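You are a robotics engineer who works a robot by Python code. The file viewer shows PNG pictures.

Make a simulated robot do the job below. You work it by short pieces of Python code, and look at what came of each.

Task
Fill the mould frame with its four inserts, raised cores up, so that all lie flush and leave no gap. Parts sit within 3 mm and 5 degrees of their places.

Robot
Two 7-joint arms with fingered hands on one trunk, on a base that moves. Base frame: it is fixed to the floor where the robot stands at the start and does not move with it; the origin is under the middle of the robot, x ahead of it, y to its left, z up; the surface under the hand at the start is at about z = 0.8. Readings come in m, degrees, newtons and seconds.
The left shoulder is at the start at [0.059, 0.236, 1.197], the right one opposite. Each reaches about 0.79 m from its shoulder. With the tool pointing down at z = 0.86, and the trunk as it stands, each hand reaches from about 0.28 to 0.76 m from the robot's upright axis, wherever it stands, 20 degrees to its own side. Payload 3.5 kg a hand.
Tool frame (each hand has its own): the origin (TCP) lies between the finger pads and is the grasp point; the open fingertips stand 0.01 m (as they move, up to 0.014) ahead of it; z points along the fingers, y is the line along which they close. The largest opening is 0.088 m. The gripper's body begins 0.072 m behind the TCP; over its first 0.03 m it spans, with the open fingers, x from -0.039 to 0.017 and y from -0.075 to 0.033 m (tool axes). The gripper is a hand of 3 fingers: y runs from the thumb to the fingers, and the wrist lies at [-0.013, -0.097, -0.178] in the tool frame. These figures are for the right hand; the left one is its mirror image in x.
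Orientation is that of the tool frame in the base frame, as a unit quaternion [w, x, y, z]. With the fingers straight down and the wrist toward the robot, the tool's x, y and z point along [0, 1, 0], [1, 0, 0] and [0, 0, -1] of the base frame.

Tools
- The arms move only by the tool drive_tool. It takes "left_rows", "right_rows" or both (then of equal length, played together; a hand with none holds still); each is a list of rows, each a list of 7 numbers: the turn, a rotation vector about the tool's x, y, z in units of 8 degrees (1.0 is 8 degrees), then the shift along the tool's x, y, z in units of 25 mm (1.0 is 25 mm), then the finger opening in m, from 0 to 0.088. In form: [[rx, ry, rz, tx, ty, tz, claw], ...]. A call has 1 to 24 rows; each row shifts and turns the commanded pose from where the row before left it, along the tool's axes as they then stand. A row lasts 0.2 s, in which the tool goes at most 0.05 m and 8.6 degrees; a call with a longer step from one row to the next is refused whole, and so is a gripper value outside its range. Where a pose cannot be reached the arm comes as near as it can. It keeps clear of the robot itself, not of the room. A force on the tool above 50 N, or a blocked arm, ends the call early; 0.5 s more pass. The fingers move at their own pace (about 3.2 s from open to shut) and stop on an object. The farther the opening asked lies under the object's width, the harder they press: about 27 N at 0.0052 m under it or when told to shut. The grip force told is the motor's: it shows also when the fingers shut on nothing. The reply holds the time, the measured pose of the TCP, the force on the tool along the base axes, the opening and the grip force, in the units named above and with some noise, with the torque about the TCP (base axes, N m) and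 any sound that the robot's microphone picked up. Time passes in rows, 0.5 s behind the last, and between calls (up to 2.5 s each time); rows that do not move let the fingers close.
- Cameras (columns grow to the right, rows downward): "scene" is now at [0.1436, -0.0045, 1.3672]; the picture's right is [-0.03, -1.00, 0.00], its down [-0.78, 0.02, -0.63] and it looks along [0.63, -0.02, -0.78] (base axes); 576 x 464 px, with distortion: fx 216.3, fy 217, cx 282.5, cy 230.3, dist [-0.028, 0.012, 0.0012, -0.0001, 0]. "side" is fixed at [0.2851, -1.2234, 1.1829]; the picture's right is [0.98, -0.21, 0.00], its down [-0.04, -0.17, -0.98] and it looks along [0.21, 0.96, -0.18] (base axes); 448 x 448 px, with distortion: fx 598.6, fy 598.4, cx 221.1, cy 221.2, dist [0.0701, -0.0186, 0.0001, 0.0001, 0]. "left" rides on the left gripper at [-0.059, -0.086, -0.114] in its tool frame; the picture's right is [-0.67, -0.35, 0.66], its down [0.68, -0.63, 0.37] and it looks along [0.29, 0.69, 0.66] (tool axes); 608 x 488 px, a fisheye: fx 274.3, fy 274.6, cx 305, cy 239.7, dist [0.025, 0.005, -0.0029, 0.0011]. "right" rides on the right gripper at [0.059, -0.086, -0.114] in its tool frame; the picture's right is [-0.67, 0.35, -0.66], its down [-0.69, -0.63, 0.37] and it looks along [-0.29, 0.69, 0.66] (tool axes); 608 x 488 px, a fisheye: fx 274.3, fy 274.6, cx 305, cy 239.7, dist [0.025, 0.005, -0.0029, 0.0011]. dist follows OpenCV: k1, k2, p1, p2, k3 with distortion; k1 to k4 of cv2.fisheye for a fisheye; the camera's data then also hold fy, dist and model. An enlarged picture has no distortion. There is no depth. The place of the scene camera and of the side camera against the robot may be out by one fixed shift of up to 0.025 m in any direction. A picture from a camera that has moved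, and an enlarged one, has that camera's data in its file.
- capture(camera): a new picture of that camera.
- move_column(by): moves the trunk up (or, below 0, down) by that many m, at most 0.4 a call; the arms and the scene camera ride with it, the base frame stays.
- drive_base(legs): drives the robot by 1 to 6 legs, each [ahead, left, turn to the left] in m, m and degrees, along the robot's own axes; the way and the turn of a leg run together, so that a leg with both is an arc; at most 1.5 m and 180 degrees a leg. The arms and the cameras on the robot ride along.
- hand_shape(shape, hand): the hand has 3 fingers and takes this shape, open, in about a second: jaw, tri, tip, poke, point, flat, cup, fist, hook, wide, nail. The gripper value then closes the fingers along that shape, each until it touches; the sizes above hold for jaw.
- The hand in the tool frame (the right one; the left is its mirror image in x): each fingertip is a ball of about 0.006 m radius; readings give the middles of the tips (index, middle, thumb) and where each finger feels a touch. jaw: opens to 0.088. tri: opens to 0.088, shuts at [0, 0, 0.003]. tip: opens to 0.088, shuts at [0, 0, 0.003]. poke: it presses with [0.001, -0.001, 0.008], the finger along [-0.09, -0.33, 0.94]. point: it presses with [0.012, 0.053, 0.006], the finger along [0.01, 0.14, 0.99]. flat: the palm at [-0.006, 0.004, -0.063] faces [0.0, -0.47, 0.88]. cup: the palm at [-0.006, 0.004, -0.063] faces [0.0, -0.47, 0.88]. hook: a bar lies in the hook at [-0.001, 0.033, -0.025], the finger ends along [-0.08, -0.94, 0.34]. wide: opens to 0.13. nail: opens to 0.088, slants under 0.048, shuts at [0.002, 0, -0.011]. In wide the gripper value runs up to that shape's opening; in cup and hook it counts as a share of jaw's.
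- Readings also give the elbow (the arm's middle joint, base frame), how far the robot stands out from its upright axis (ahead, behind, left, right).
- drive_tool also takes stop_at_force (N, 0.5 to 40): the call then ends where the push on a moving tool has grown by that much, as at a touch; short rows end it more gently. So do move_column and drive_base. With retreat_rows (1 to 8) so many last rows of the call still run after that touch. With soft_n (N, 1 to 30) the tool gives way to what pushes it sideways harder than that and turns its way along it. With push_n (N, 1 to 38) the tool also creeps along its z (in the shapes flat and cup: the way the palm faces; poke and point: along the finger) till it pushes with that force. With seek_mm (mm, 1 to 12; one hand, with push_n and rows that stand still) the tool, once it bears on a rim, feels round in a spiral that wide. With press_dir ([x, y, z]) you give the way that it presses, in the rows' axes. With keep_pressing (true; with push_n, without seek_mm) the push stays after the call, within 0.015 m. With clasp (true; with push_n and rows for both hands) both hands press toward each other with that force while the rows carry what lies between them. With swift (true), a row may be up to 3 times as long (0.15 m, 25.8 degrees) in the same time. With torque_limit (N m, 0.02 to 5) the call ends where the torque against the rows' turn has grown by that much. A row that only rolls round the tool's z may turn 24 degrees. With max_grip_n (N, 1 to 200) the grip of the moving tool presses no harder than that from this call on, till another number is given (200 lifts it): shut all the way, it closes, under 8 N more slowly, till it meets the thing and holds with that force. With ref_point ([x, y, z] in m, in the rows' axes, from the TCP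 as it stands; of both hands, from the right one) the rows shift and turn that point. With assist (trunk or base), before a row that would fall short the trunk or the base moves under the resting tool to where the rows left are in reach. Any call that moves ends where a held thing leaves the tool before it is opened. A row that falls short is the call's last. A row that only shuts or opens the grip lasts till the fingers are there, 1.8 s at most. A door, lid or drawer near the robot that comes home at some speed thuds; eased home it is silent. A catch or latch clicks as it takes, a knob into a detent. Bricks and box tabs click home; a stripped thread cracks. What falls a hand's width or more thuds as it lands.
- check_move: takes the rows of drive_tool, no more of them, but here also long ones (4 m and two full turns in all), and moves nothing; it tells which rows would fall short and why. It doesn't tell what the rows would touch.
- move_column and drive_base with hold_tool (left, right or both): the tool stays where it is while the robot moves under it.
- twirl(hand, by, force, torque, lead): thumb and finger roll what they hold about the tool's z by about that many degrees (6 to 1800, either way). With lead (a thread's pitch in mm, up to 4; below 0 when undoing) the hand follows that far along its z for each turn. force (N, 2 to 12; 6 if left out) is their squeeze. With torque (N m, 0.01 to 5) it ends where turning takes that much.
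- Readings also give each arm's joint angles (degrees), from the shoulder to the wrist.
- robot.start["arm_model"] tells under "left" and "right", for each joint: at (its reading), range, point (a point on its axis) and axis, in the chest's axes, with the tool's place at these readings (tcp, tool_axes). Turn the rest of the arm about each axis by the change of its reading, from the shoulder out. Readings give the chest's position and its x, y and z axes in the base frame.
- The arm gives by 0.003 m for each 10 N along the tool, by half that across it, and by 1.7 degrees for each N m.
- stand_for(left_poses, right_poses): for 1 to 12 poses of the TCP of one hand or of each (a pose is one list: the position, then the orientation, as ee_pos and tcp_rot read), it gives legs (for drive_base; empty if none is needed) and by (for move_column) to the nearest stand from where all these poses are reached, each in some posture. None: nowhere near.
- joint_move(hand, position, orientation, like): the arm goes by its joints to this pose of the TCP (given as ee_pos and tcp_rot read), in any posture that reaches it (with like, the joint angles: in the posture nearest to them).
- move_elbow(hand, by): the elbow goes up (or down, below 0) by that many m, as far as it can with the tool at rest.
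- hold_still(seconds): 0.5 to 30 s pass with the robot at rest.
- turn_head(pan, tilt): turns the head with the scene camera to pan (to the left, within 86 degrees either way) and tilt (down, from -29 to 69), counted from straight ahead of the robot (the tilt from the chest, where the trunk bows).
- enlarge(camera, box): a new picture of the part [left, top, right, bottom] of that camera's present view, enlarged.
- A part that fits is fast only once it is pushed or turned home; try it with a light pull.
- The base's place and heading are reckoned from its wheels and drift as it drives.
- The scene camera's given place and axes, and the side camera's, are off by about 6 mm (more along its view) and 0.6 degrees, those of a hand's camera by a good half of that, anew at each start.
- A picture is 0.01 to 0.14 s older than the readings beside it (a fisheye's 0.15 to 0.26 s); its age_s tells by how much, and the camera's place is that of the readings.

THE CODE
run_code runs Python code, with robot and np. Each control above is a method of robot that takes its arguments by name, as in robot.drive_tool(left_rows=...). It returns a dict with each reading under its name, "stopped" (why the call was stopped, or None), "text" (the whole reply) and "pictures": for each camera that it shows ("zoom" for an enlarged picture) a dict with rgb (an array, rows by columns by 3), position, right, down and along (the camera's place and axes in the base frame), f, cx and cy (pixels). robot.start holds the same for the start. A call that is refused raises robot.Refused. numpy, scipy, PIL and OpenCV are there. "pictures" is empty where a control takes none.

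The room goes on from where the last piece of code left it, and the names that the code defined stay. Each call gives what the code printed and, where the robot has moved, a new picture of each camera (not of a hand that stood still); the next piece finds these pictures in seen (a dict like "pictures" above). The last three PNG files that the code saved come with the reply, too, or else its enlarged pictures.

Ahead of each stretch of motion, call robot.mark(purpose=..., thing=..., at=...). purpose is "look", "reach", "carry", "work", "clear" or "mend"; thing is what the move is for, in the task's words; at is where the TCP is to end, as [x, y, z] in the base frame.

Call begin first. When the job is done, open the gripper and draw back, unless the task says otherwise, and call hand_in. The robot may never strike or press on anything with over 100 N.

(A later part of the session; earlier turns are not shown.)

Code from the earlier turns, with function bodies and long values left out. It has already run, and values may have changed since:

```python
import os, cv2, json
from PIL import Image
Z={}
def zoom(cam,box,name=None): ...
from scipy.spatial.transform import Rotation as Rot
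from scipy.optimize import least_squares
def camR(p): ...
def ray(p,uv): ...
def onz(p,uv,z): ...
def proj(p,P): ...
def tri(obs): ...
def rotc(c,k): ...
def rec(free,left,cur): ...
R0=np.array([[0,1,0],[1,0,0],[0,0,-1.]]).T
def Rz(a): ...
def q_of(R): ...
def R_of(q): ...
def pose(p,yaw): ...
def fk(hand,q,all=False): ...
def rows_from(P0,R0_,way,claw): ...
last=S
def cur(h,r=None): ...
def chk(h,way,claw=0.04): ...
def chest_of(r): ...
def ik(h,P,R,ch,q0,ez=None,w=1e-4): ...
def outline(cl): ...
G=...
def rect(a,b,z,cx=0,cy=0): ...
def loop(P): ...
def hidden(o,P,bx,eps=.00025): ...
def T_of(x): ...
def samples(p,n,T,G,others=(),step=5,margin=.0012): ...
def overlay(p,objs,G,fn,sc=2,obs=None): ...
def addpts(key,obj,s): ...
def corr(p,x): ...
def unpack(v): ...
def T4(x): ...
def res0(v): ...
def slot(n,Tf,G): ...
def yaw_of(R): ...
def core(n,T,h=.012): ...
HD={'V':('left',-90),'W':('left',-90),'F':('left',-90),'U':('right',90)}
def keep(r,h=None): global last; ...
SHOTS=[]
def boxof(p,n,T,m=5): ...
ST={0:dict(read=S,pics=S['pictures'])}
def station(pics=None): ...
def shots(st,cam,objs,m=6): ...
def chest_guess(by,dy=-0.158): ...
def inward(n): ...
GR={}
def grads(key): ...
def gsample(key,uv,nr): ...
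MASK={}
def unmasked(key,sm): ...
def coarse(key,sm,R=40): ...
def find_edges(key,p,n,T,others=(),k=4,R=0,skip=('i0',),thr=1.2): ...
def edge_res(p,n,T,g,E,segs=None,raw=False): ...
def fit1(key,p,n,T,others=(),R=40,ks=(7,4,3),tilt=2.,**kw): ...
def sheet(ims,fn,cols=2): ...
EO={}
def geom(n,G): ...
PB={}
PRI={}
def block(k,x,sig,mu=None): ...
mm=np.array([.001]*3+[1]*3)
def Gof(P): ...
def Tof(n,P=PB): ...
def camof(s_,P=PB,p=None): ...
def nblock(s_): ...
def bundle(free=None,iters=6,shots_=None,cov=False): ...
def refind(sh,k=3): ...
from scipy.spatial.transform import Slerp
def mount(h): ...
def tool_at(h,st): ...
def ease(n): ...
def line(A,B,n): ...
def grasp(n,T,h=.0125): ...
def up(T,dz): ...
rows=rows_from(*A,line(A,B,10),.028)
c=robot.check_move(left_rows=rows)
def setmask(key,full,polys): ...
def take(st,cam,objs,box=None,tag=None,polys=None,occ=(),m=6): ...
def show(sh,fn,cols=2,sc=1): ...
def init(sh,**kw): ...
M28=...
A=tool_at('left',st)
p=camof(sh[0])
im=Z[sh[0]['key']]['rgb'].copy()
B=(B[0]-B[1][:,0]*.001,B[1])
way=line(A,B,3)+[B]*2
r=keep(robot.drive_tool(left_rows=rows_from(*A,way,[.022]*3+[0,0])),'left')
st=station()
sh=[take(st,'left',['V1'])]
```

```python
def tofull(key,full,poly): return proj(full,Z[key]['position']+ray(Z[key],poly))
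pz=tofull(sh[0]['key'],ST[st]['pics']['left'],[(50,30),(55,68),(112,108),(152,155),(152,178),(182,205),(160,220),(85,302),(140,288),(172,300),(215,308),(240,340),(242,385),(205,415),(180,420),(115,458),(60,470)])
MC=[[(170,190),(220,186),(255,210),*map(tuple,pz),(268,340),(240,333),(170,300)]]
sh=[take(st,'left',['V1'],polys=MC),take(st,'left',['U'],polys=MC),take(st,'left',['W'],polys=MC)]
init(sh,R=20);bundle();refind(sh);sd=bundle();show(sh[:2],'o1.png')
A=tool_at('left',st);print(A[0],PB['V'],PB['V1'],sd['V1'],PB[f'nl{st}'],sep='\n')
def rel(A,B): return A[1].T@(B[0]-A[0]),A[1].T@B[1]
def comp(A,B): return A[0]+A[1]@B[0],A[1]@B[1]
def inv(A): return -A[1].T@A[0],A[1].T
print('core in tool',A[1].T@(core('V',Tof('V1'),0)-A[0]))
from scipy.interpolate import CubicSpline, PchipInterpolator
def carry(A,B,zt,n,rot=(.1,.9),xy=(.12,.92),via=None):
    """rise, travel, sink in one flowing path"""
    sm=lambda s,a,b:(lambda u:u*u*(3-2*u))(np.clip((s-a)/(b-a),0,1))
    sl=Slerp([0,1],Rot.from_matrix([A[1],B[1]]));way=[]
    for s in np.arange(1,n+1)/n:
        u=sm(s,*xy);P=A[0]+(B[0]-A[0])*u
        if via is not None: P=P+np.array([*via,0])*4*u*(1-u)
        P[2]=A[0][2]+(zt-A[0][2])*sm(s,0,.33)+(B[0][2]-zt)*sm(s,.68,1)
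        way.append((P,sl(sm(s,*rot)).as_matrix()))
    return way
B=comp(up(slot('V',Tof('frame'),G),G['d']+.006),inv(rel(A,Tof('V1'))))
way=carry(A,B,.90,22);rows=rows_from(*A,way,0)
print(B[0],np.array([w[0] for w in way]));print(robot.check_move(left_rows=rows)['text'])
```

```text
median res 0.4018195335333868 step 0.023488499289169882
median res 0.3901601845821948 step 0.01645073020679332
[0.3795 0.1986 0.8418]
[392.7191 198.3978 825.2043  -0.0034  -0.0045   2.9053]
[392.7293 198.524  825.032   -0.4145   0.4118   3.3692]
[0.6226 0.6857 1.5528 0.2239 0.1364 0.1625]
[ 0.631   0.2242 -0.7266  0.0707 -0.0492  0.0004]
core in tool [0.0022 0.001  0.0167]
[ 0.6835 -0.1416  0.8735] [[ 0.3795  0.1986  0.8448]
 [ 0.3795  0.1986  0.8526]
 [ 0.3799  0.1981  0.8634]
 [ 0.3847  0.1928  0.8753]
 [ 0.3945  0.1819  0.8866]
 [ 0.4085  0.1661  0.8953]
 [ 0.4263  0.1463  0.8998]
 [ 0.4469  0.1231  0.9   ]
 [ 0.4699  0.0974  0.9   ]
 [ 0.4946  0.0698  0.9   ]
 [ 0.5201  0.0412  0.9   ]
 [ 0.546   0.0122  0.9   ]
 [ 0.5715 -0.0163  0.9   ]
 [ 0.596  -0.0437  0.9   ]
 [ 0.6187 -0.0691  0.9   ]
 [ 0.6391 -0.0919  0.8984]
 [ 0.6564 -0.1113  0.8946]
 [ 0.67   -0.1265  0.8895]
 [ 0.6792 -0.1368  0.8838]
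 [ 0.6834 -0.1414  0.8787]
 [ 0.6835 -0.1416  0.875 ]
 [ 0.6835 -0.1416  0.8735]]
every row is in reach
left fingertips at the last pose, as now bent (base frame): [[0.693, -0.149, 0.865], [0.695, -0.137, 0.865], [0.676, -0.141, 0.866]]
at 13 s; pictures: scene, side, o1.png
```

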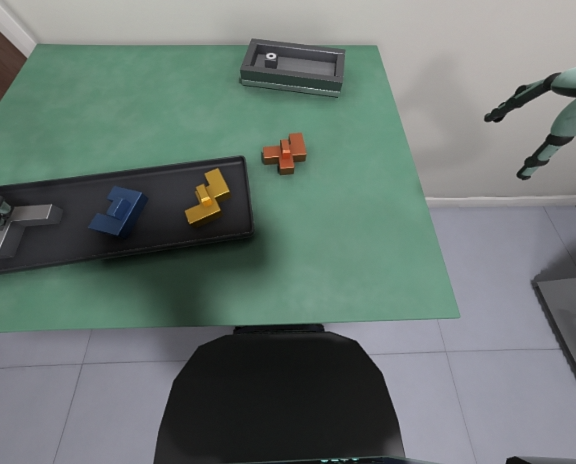

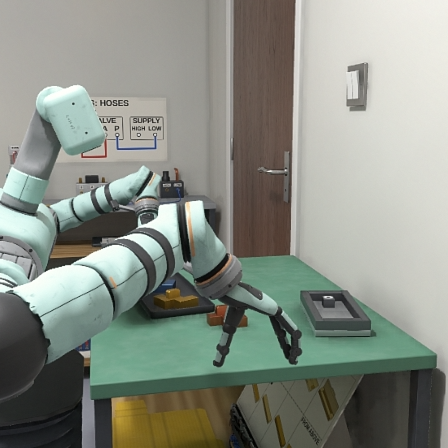

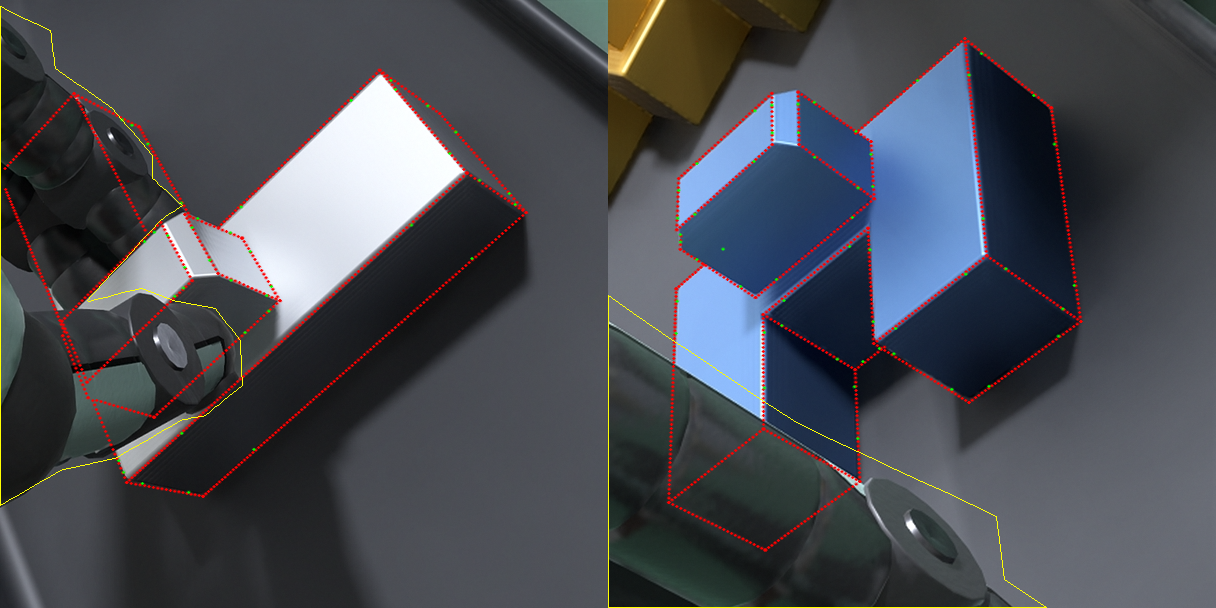

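```python
def station(h):
    k=max(ST)+1;ST[k]=dict(read=last,fresh=h,pics={c:robot.capture(camera=c)['pictures'][c] for c in('left','right','scene','side')});return k
ST[st]['pics']={c:robot.capture(camera=c)['pictures'][c] for c in('left','scene','side')}
A=tool_at('left',st);print(A[0],'core in tool',A[1].T@(core('V',Tof('V1'),0)-A[0]),mount('left')[0])
INH=rel(A,Tof('V1'))
B=comp(up(slot('V',Tof('frame'),G),G['d']+.007),inv(INH))
way=carry(A,B,.895,22);rows=rows_from(*A,way,0)
c=robot.check_move(left_rows=rows);print(c['text'])
if 'every row' in c['text'] and abs(A[0][2]-.836)<.002:
    robot.mark(purpose='carry',thing='grey insert',at=(B[0]-[0,0,G['d']+.007]).tolist())
    r=keep(robot.drive_tool(left_rows=rows),'left');print(r['left_fingertips'],r['chest position'])
```

```text
[0.3792 0.198  0.8355] core in tool [0.0025 0.0005 0.0104] [-0.0596 -0.0855 -0.1128]
every row is in reach
left fingertips at the last pose, as now bent (base frame): [[0.694, -0.149, 0.865], [0.697, -0.137, 0.865], [0.677, -0.141, 0.866]]
stopped: None clock 19.2
left [ 0.6829 -0.1447  0.8703] yaw -12.25 z [-0.0044  0.0118 -0.9999] F [-0.9, -2.3, -2.6] M [-0.04, -0.01, -0.17] open 0.0043 27.1 q [108.4, 39.0, -58.4, 81.4, 89.7, -98.8, 81.7] elbow [0.45, 0.1289, 0.9833]
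{'left_touch': [[-0.0004, 0.0, -0.0002], [0.0139, 0.0131, 0.0049], [0.0035, 0.0009, 0.0]], "left joints allow a turn about the tool's z of": [90.0, -80.0]}
[[-0.004, -0.0038, -0.0017], [0.0139, 0.0163, 0.0063], [0.0045, -0.0022, -0.0004]] [0.0922, -0.1601, 0.9643]
at 19 s; pictures: scene, left, side
```

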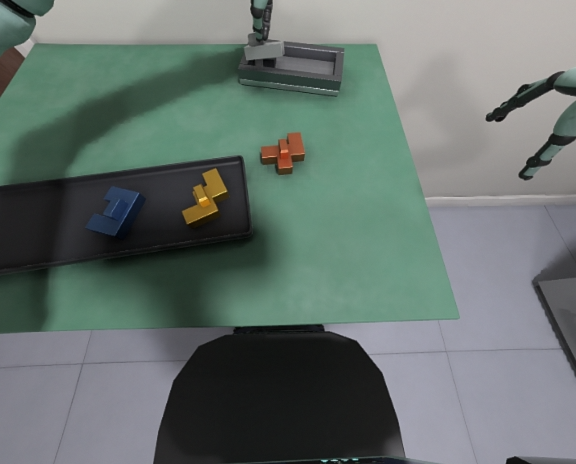

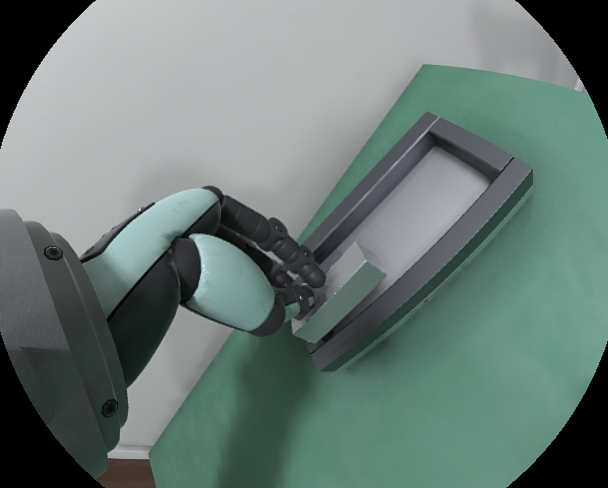

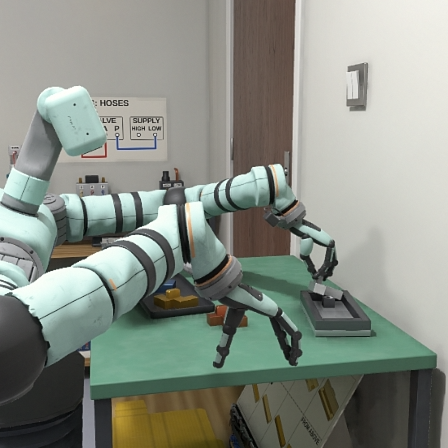

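```python
print(last['text'])
st=station('left')
block('V2',[*(slot('V',Tof('frame'),G)[0]*1000+[0,0,22]),0,20,79],[20,20,20,30,30,10])
sh=[take(st,'left',['V2'],box=[275,225,395,355]),take(st,'side',['V2'],box=[295,262,372,338]),take(st,'scene',['V2'],box=[225,22,305,88])]
sheet([cv2.resize(Z[s_['key']]['rgb'],None,fx=2,fy=2,interpolation=cv2.INTER_CUBIC) for s_ in sh[:1]],'o1.png',1)
sheet([cv2.resize(Z[s_['key']]['rgb'],None,fx=2,fy=2,interpolation=cv2.INTER_CUBIC) for s_ in sh[1:2]],'o2.png',1)
sheet([cv2.resize(Z[s_['key']]['rgb'],None,fx=2,fy=2,interpolation=cv2.INTER_CUBIC) for s_ in sh[2:]],'o3.png',1)
```

```text
clock: 19.2
left_ee_pos: [0.6829, -0.1447, 0.8703]
left_tcp_rot: [-0.006, 0.779, 0.628, 0.002]
left_force: [-0.9, -2.3, -2.6]
left_torque: [-0.04, -0.01, -0.17]
left_opening: 0.0043
left_finger_force: 27.1
left_shape: jaw
left_fingertips: [[-0.004, -0.0038, -0.0017], [0.0139, 0.0163, 0.0063], [0.0045, -0.0022, -0.0004]]
left_touch: [[-0.0004, 0.0, -0.0002], [0.0139, 0.0131, 0.0049], [0.0035, 0.0009, 0.0]]
left_joint angles: [108.4, 39.0, -58.4, 81.4, 89.7, -98.8, 81.7]
left_elbow: [0.45, 0.1289, 0.9833]
right_ee_pos: [0.469, -0.4814, 0.858]
right_tcp_rot: [-0.003, 0.707, 0.707, 0.0]
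right_force: [0.8, -0.1, 0.6]
right_torque: [0.02, 0.01, -0.01]
right_opening: 0.0876
right_finger_force: 0.0
right_shape: jaw
right_fingertips: [[0.0055, 0.0482, 0.0016], [-0.0096, 0.0503, 0.0024], [-0.0005, -0.0491, 0.0008]]
right_joint angles: [5.9, 96.0, 35.8, 135.9, 104.6, -90.3, 79.7]
right_elbow: [0.1706, -0.6936, 0.9853]
left joints allow a turn about the tool's z of: [90.0, -80.0]
trunk travel left (down, up): [-0.065, 0.39]
robot x, y, heading: [-0.0017, -0.157, 0.2]
stands out: [0.731, 0.245, 0.354, 0.607]
chest position: [0.0922, -0.1601, 0.9643]
chest axes: [[0.9198, 0.0018, -0.3924], [-0.001, 1.0, 0.0025], [0.3924, -0.0019, 0.9198]]
head pan, tilt: [-1.5, 45.5]
at 19 s; pictures: o1.png, o2.png, o3.png
```

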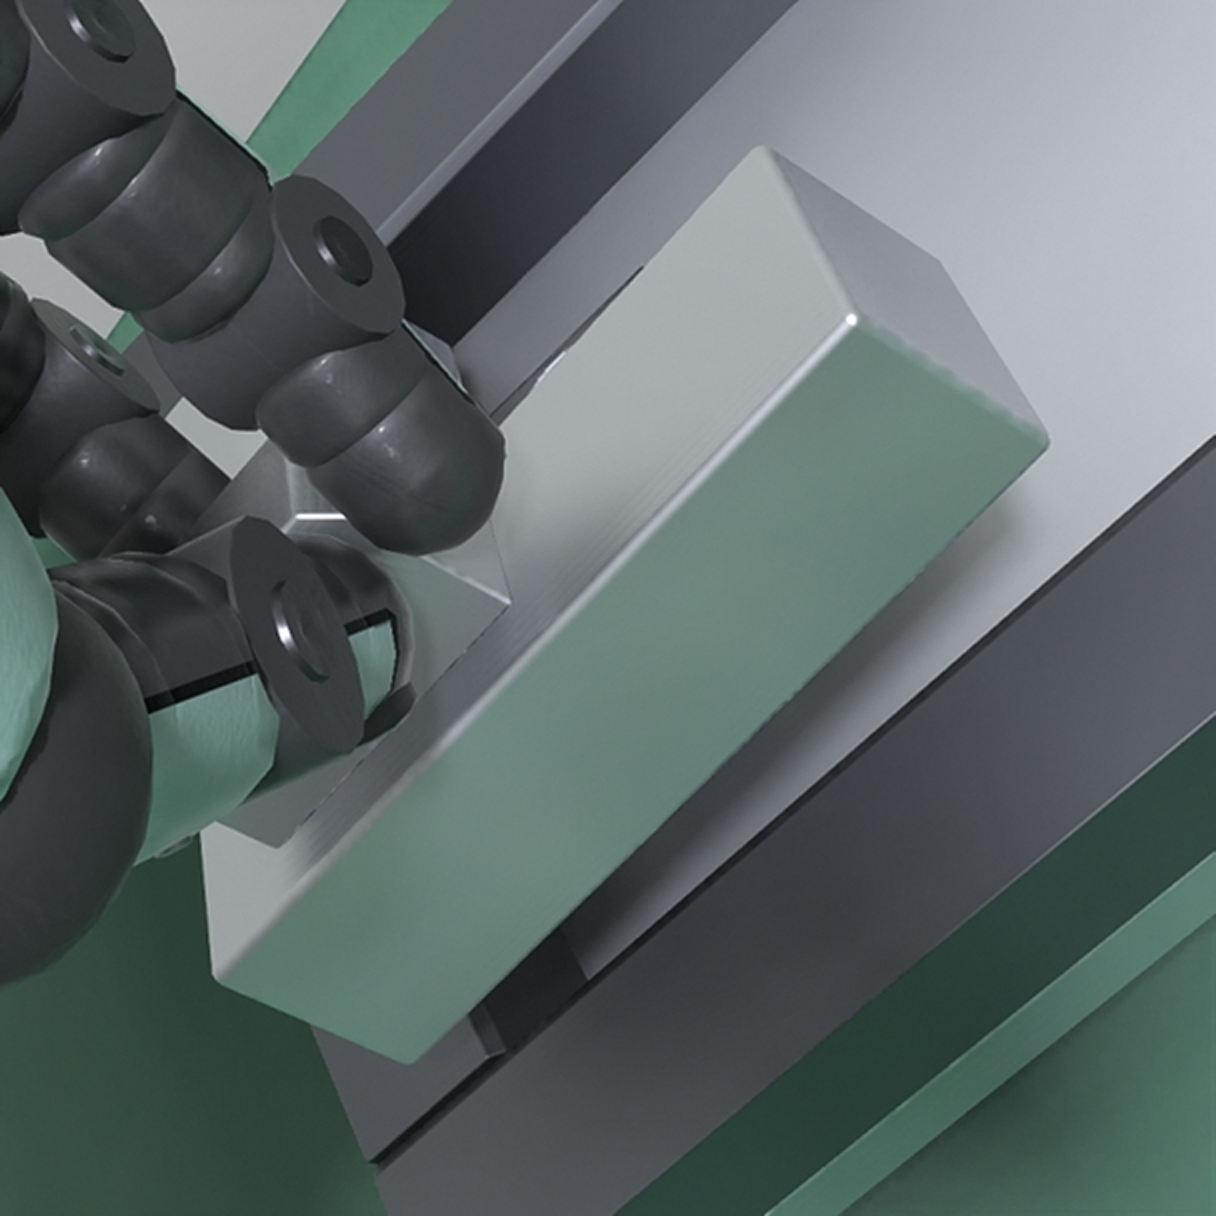

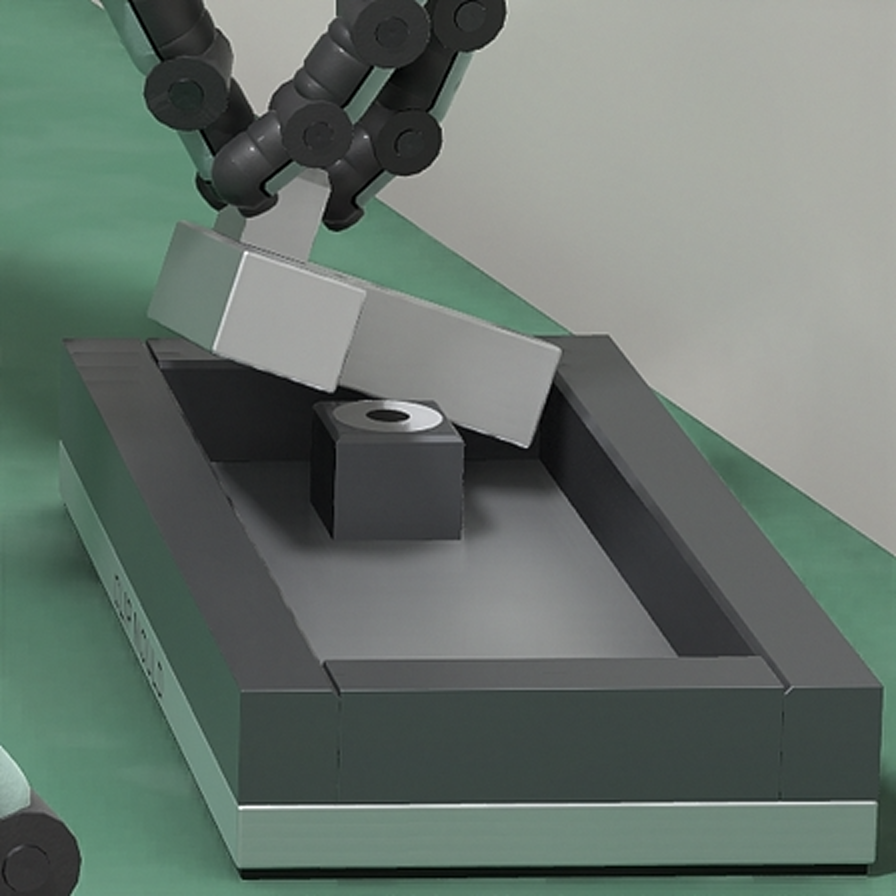

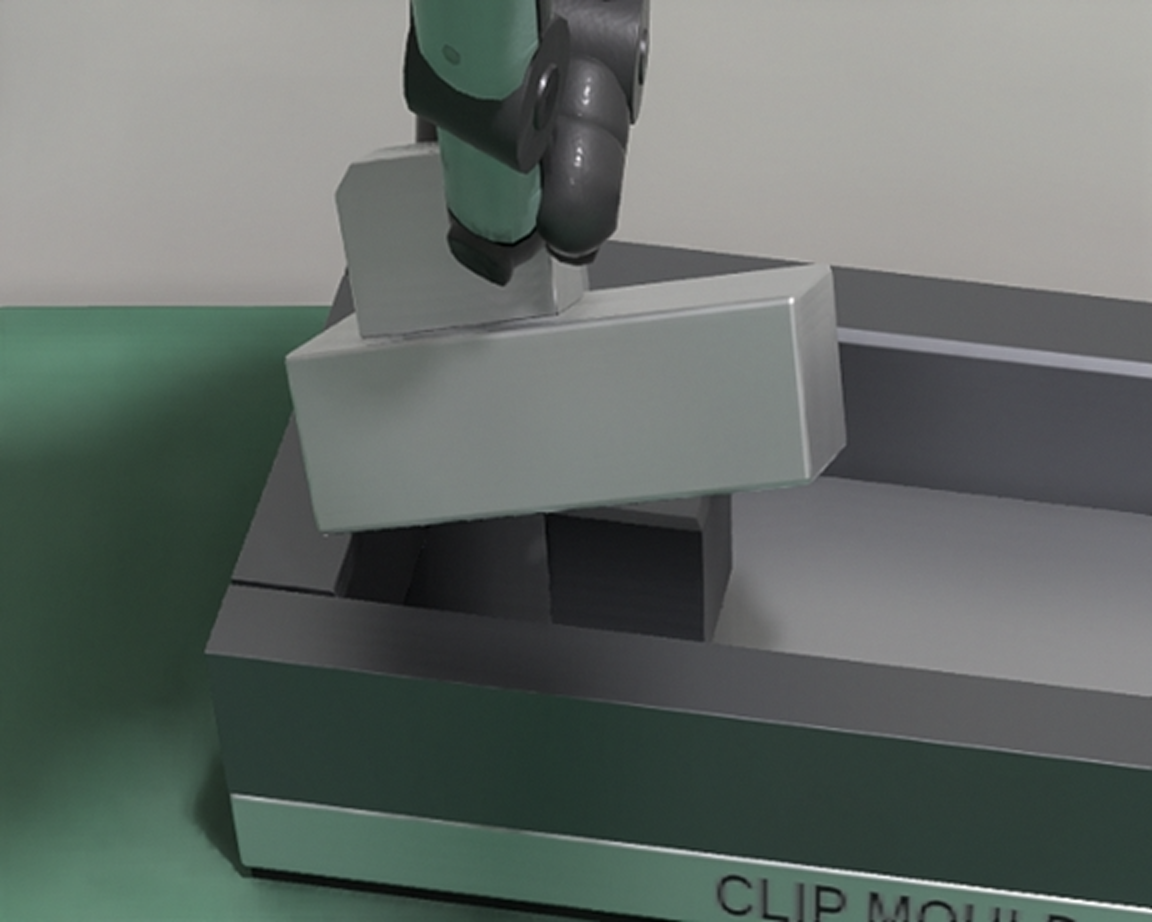

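```python
def ptfit(n,obs,sc=1):
    segs,tags,_=geom(n,G);L=[]
    for s_,txt in obs:
        p=camof(s_)
        for it in txt.split(';'):
            a=it.split();L.append((p,segs[tags.index(a[0])+int(a[1])][0],(np.array([float(a[2]),float(a[3])])+.5)/sc-.5))
    def f(x):
        t,R=T_of(x*mm);return np.concatenate([proj(p,R@P+t)[0]-uv for p,P,uv in L])
    s=least_squares(f,PB[n]);PB[n]=s.x;PRI[n]=(s.x.copy(),PRI[n][1]);print(n,s.x,np.abs(s.fun).max())
shf=[take(st,'left',['frame'],polys=[[(170,190),(220,186),(300,235),(360,235),(392,272),(315,350),(240,333),(170,300)]]),take(st,'side',['frame']),take(st,'scene',['frame'],m=3),take(st,'scene',['F']),take(st,'scene',['W'])]
init(shf,R=30);bundle()
ptfit('V2',[(sh[0],'t 0 762 146;t 5 852 319;t 4 214 978;b 4 411 1065;b 5 1051 445;b 0 941 259;c0 3 511 602;c0 2 281 848'),(sh[1],'t 5 246 252;t 0 366 289;b 5 213 352;b 0 335 393;t 4 179 221;b 4 147 316;t 2 561 347;b 2 530 449'),(sh[2],'t 5 792 299;t 0 831 266;b 5 808 481;b 0 847 444;t 4 286 359;b 4 321 533;c0 3 556 316;c0 2 362 338')],2)
for s_ in shf[:3]: s_['occ']=['V2']
for s_ in sh: s_['objs']=['V2','frame']
def zmask(key,polys,sc=1):
    m=np.zeros(Z[key]['rgb'].shape[:2],np.uint8)
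    for p in polys: cv2.fillPoly(m,[(np.array(p)/sc).round().astype(np.int32)],1)
    MASK[key]=m
zmask(sh[0]['key'],[[(0,0),(160,0),(280,160),(380,200),(420,320),(515,430),(500,530),(410,570),(425,710),(200,860),(0,1000)]],2)
refind(sh+shf,5);bundle();refind(sh+shf);sd=bundle();show(sh+shf[:3],'o1.png',3)
for k in('frame','V2',f'nl{st}',f'ns{st}',f'nd{st}','nd0','odo','ml'): print(k,PB[k].round(2),sd[k].round(2))
A=tool_at('left',st);print(A[0]);I2=rel(A,Tof('V2'));print('core in tool',A[1].T@(core('V',Tof('V2'),0)-A[0]),'turn in tool',Rot.from_matrix(I2[1]@INH[1].T).as_rotvec(degrees=True))
F_=rel(Tof('frame'),Tof('V2'));segs,tags,_=geom('V',G);print('bottom corners in frame',(segs[6:12,0]@F_[1].T+F_[0])*1000)
for k in('left_fingertips','left_touch'): print(k,((np.array(last[k])-I2[0])@I2[1]-[G['Vx'],0,0])*1000,((np.array(ST[st-1]['read'][k])-INH[0])@INH[1]-[G['Vx'],0,0])*1000)
```

```text
median res 0.3876472033807021 step 0.012180658226301527
V2 [ 690.4147 -125.6871  857.421    -4.6272   20.2935   75.3259] 13.4569518506255
median res 0.4030645598732956 step 0.0422647460524837
median res 0.39130163407573915 step 0.013838626523384965
frame [ 696.28 -197.19  833.45    0.01   -0.01  -11.12] [0.85 0.69 1.54 0.04 0.04 0.11]
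V2 [ 690.31 -125.74  857.45   -3.58   20.95   76.4 ] [0.74 0.61 1.53 0.16 0.19 0.2 ]
nl6 [ 0.73  0.33  0.15  0.08  0.08 -0.07] [0.45 0.45 0.45 0.07 0.07 0.06]
ns6 [-0.84  1.39  3.18  0.03  0.05 -0.01] [2.84 2.83 2.83 0.2  0.2  0.2 ]
nd6 [-0.91  0.01 -0.25  0.01  0.   -0.02] [3.   2.93 2.92 0.2  0.21 0.21]
nd0 [ 0.14  0.04  0.34  0.04 -0.09  0.02] [3.   2.92 2.92 0.2  0.21 0.21]
odo [ 0.76 -0.78 -0.09] [0.74 0.94 0.08]
ml [-0.19 -1.23 -1.2  -0.07  0.13 -0.09] [1.07 0.86 1.11 0.08 0.06 0.08]
[ 0.6838 -0.1458  0.8701]
core in tool [0.0101 0.0024 0.0112] turn in tool [19.6481 -8.0527  2.0624]
bottom corners in frame [[-16.5962  11.9411  11.8004]
 [-15.7999  55.449    5.4837]
 [ 25.5607  52.5658  -9.1608]
 [ 25.9465  73.6464 -12.2214]
 [-35.4543  77.9265   9.5187]
 [-36.6364  13.338   18.896 ]]
left_fingertips [[-15.8015   9.2114   7.9741]
 [  3.0151 -11.5617   9.6578]
 [ -7.2084   7.6635   8.4875]] [[-6.9172 -9.1158  7.1961]
 [ 5.8716 -9.9761  7.412 ]
 [-2.2162  7.7195  8.1826]]
left_touch [[-12.0324   5.298    8.3345]
 [  2.8189  -8.0835   9.9099]
 [ -8.1491   4.5607   8.9948]] [[-7.0861 -6.2178  7.7188]
 [ 5.0047 -7.0677  7.728 ]
 [-3.1446  5.431   8.1545]]
at 19 s; pictures: o1.png
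```

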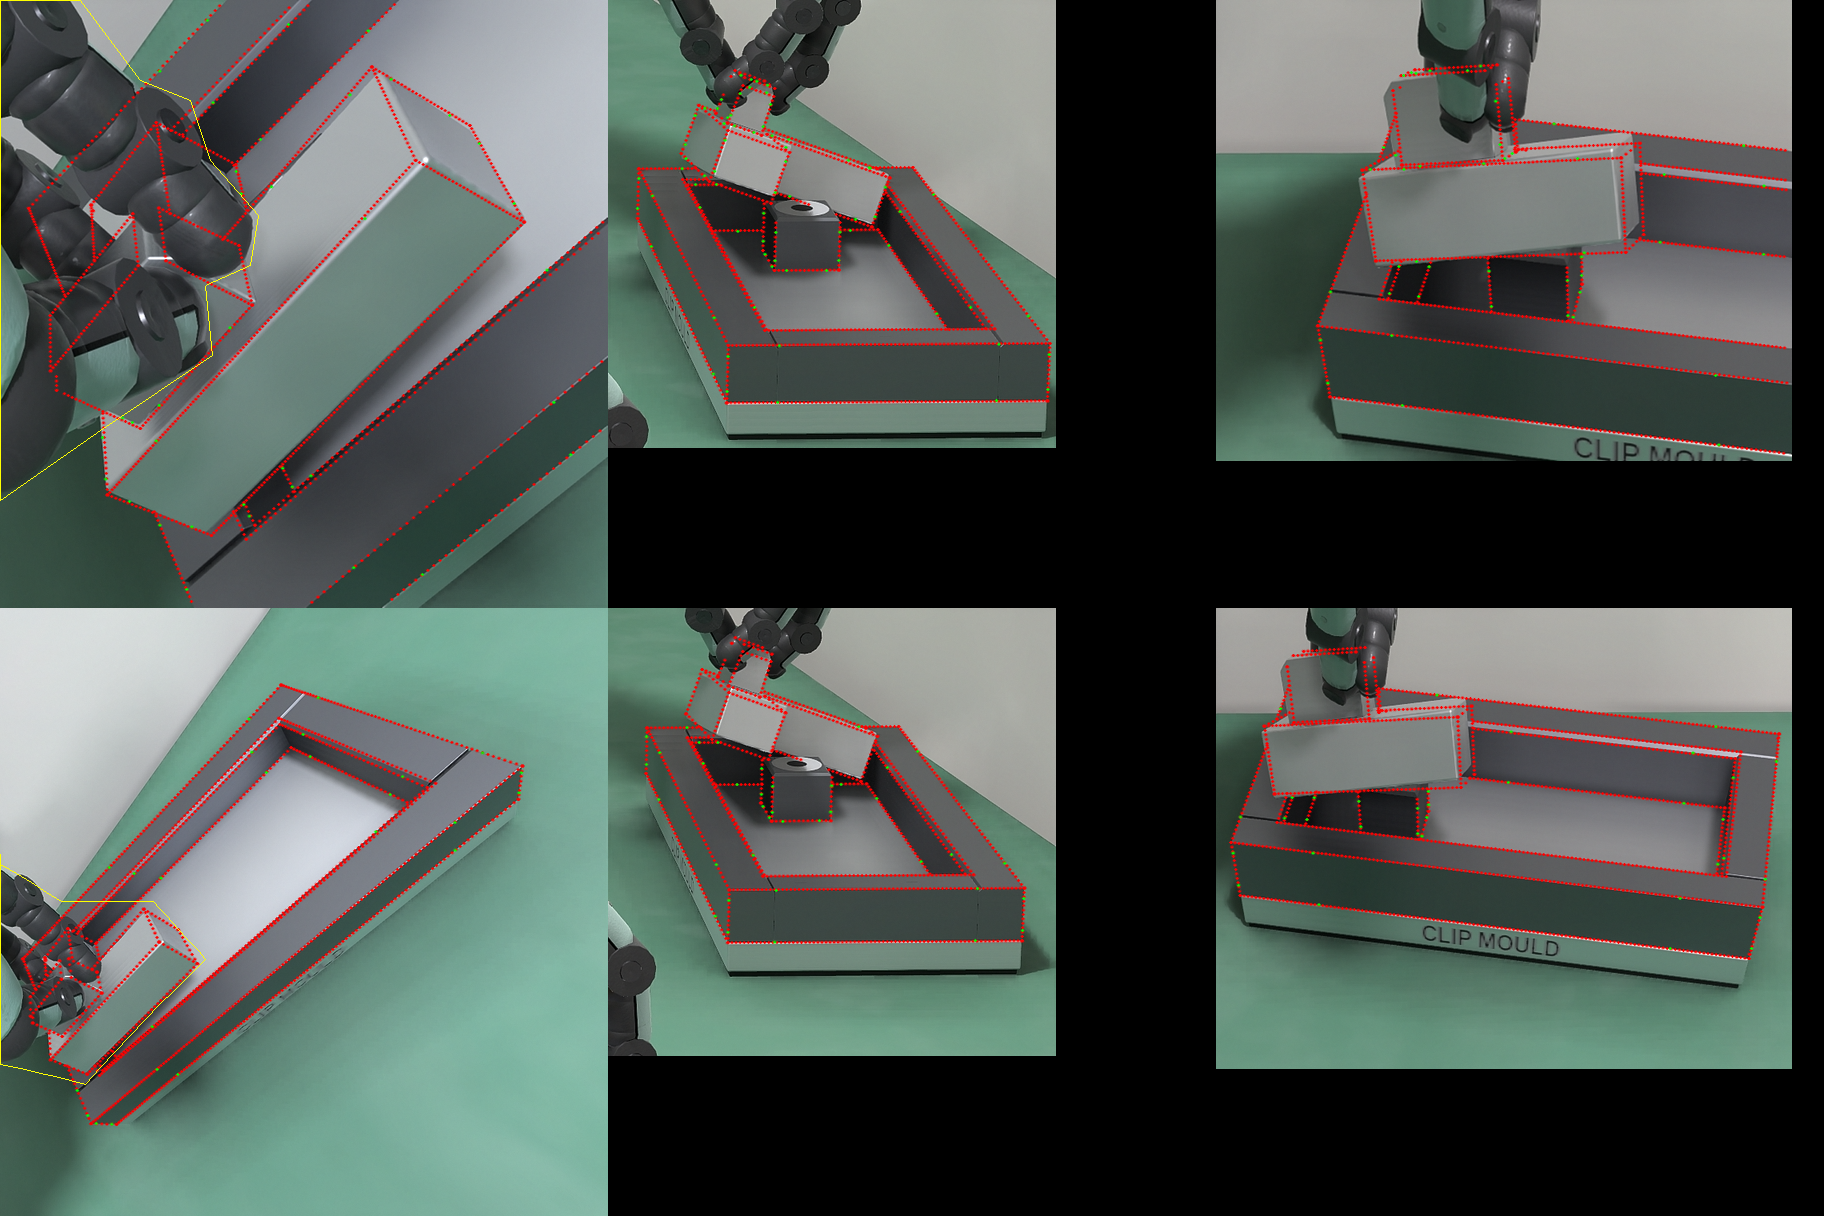

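```python
_geom1=geom;_inw=inward
def geom(n,G): return _geom1('frame' if n[0]=='f' else n,G)
def inward(n): return _inw('frame' if n[0]=='f' else n)
p=zoom('side',[295,275,380,345],'tmp');print(p['position'],p['along'],Z['d_fr']['position'])
d=np.dstack([Z['d_fr']['rgb'][...,1],p['rgb'][...,1],p['rgb'][...,1]]);Image.fromarray(cv2.resize(d,None,fx=2,fy=2)).save('o2.png')
block('frame2',PB['frame'],[5,5,5,.05,.05,3])
for s_ in sh+shf[:3]:
    s_['objs']=[n if n!='frame' else 'frame2' for n in s_['objs']];EO[s_['key'],'frame2']=EO[s_['key'],'frame'];EO.pop((s_['key'],'V2'),None)
bundle();refind(shf);bundle()
V2obs=[(sh[0],'t 0 762 146;t 5 852 319;t 4 214 978;b 4 411 1065;b 5 1051 445;b 0 941 259;c0 3 511 602;c0 2 281 848'),(sh[1],'t 5 246 252;t 0 366 289;b 5 213 352;b 0 335 393;t 4 179 221;b 4 147 316;t 2 561 347;b 2 530 449'),(sh[2],'t 5 792 299;t 0 831 266;b 5 808 481;b 0 847 444;t 4 286 359;b 4 321 533;c0 3 556 316;c0 2 362 338')]
for o in V2obs: ptfit('V2',[o],2)
ptfit('V2',V2obs,2)
refind(sh,4);bundle();refind(sh);sd=bundle();show(sh+shf[:3],'o1.png',3)
for k in('frame','frame2','V2',f'nl{st}',f'ns{st}',f'nd{st}','nd0','odo','ml'): print(k,PB[k].round(2),sd[k].round(2))
print([Z[s_['key']]['age_s'] for s_ in sh])
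```

```text
[ 0.2851 -1.2234  1.1829] [ 0.21    0.9618 -0.1754] [ 0.2851 -1.2234  1.1829]
median res 0.3793080867344161 step 0.010938897072855367
median res 0.3769861450933085 step 0.01184724425310141
V2 [ 691.4717 -125.5578  856.6996   -0.9784   20.1599   77.4983] 2.198629177317457
V2 [ 695.3009 -112.1151  852.6449   -7.135    20.279    77.4003] 1.0560990254422222
V2 [ 695.085  -123.8667  854.0453   -6.8878   20.4621   76.3059] 1.5552602562356697
V2 [ 690.4613 -125.7288  857.423    -4.6252   20.2734   75.3595] 13.572840893901798
median res 0.3916616287291276 step 0.04718878534927584
median res 0.38757858056603645 step 0.035538965683569616
frame [ 696.31 -197.09  833.4     0.02    0.01  -11.13] [0.85 0.69 1.49 0.04 0.04 0.11]
frame2 [ 696.34 -197.04  833.47    0.01   -0.03  -11.04] [0.84 0.7  1.47 0.04 0.04 0.12]
V2 [ 690.14 -125.67  857.3    -4.74   20.77   76.53] [0.75 0.62 1.47 0.2  0.19 0.22]
nl6 [ 0.77  0.31  0.15  0.05  0.03 -0.09] [0.45 0.46 0.47 0.08 0.08 0.07]
ns6 [-0.89  1.43  3.15  0.04  0.06 -0.01] [2.85 2.84 2.83 0.2  0.21 0.2 ]
nd6 [-0.36  0.21 -0.31  0.02 -0.03 -0.04] [3.05 2.96 2.92 0.2  0.21 0.21]
nd0 [-0.39 -0.16  0.4   0.03 -0.06  0.04] [3.05 2.96 2.92 0.2  0.21 0.21]
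odo [ 0.73 -0.68 -0.1 ] [0.74 0.94 0.08]
ml [-0.1  -1.26 -1.25 -0.08  0.11 -0.09] [1.03 0.85 1.07 0.08 0.06 0.08]
[0.244, 0.04, 0.042]
at 19 s; pictures: o2.png, o1.png
```

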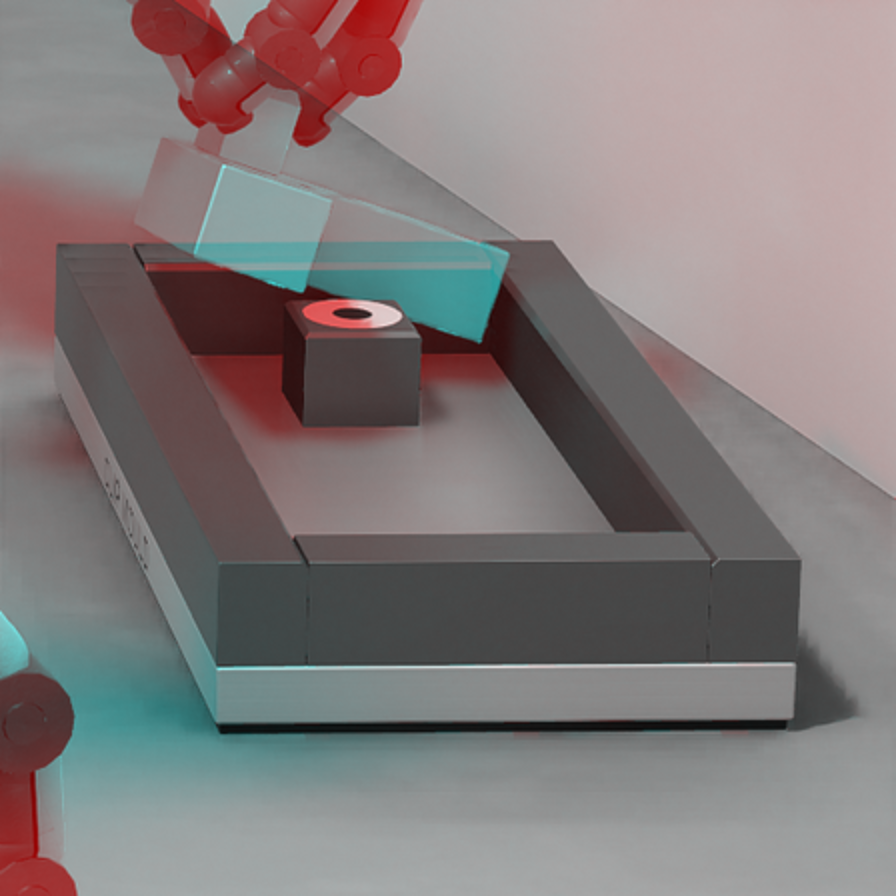

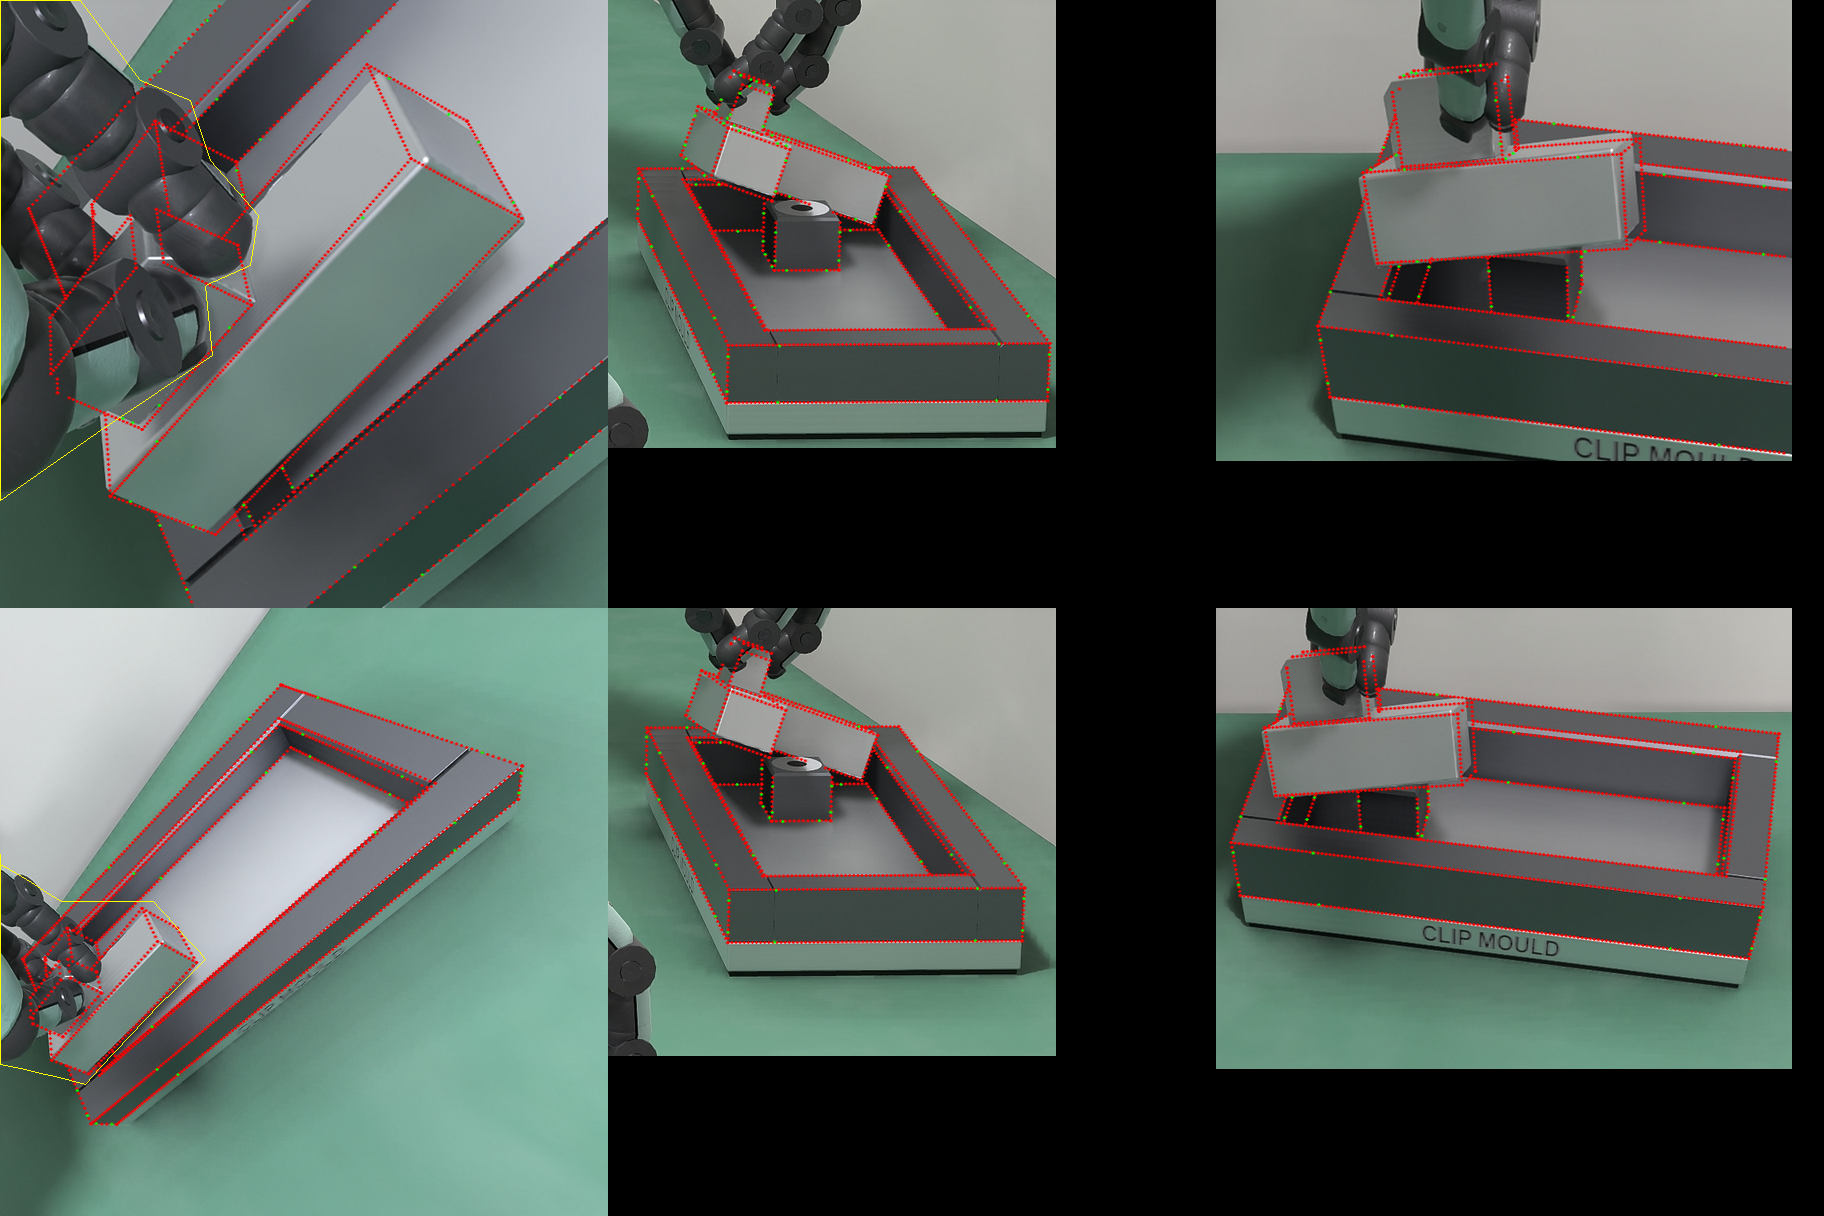

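```python
for s_ in sh+shf[:3]:
    s_['objs']=['frame'];EO[s_['key'],'frame']=EO.pop((s_['key'],'frame2'))
SHOTS[:]=[s_ for s_ in SHOTS if s_ not in sh and s_ is not shf[0]]
PB.pop('frame2')
robot.mark(purpose='mend',thing='grey insert',at=list(map(float,cur('left')[0])))
r=keep(robot.hold_still(seconds=0.5),'left');print(r['text'])
st=station('left')
sh=[take(st,'left',['V2'],box=[275,225,395,355]),take(st,'side',['V2'],box=[295,262,372,338]),take(st,'scene',['V2'],box=[225,22,305,88])]
def big(sh):
    for i,s_ in enumerate(sh): Image.fromarray(cv2.resize(Z[s_['key']]['rgb'],None,fx=2,fy=2,interpolation=cv2.INTER_CUBIC)).save(f'o{i+1}.png')
big(sh)
```

```text
stopped: None clock 19.7
left [ 0.685  -0.1434  0.8696] yaw -12.25 z [-0.0044  0.0118 -0.9999] F [-0.4, -2.1, -3.2] M [-0.07, 0.01, -0.16] open 0.0029 27.1 q [108.4, 39.0, -58.5, 81.5, 89.7, -99.0, 81.6] elbow [0.4494, 0.129, 0.9776]
{'left_mean force': [-1.67, -1.75, -2.26], 'left_touch': [None, [0.0128, 0.0133, 0.0052], [0.0015, -0.0006, 0.0002]], 'right_mean force': [-0.19, -0.1, 0.12]}
clock: 19.7
left_ee_pos: [0.685, -0.1434, 0.8696]
left_tcp_rot: [-0.006, 0.779, 0.628, 0.002]
left_force: [-0.4, -2.1, -3.2]
left_mean force: [-1.67, -1.75, -2.26]
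left_torque: [-0.07, 0.01, -0.16]
left_opening: 0.0029
left_finger_force: 27.1
left_shape: jaw
left_fingertips: [[-0.0044, -0.005, -0.0015], [0.0115, 0.0158, 0.0053], [0.0037, -0.0025, 0.0008]]
left_touch: [-, [0.0128, 0.0133, 0.0052], [0.0015, -0.0006, 0.0002]]
left_joint angles: [108.4, 39.0, -58.5, 81.5, 89.7, -99.0, 81.6]
left_elbow: [0.4494, 0.129, 0.9776]
right_ee_pos: [0.4689, -0.4803, 0.8568]
right_tcp_rot: [-0.002, 0.707, 0.707, -0.001]
right_force: [-0.9, -0.7, -0.3]
right_mean force: [-0.19, -0.1, 0.12]
right_torque: [-0.03, 0.01, 0.04]
right_opening: 0.0876
right_finger_force: 0.1
right_shape: jaw
right_fingertips: [[0.0055, 0.0482, 0.0016], [-0.0096, 0.0503, 0.0024], [-0.0005, -0.0491, 0.0008]]
right_joint angles: [5.9, 95.9, 35.8, 135.9, 104.6, -90.4, 79.6]
right_elbow: [0.1706, -0.6936, 0.9853]
trunk travel left (down, up): [-0.065, 0.39]
robot x, y, heading: [-0.0017, -0.1569, 0.2]
stands out: [0.732, 0.245, 0.355, 0.607]
chest position: [0.093, -0.1597, 0.9646]
chest axes: [[0.9196, 0.0019, -0.393], [-0.0014, 1.0, 0.0017], [0.393, -0.001, 0.9196]]
head pan, tilt: [-1.4, 45.5]
at 20 s; pictures: scene, side, o1.png, o2.png, o3.png
```

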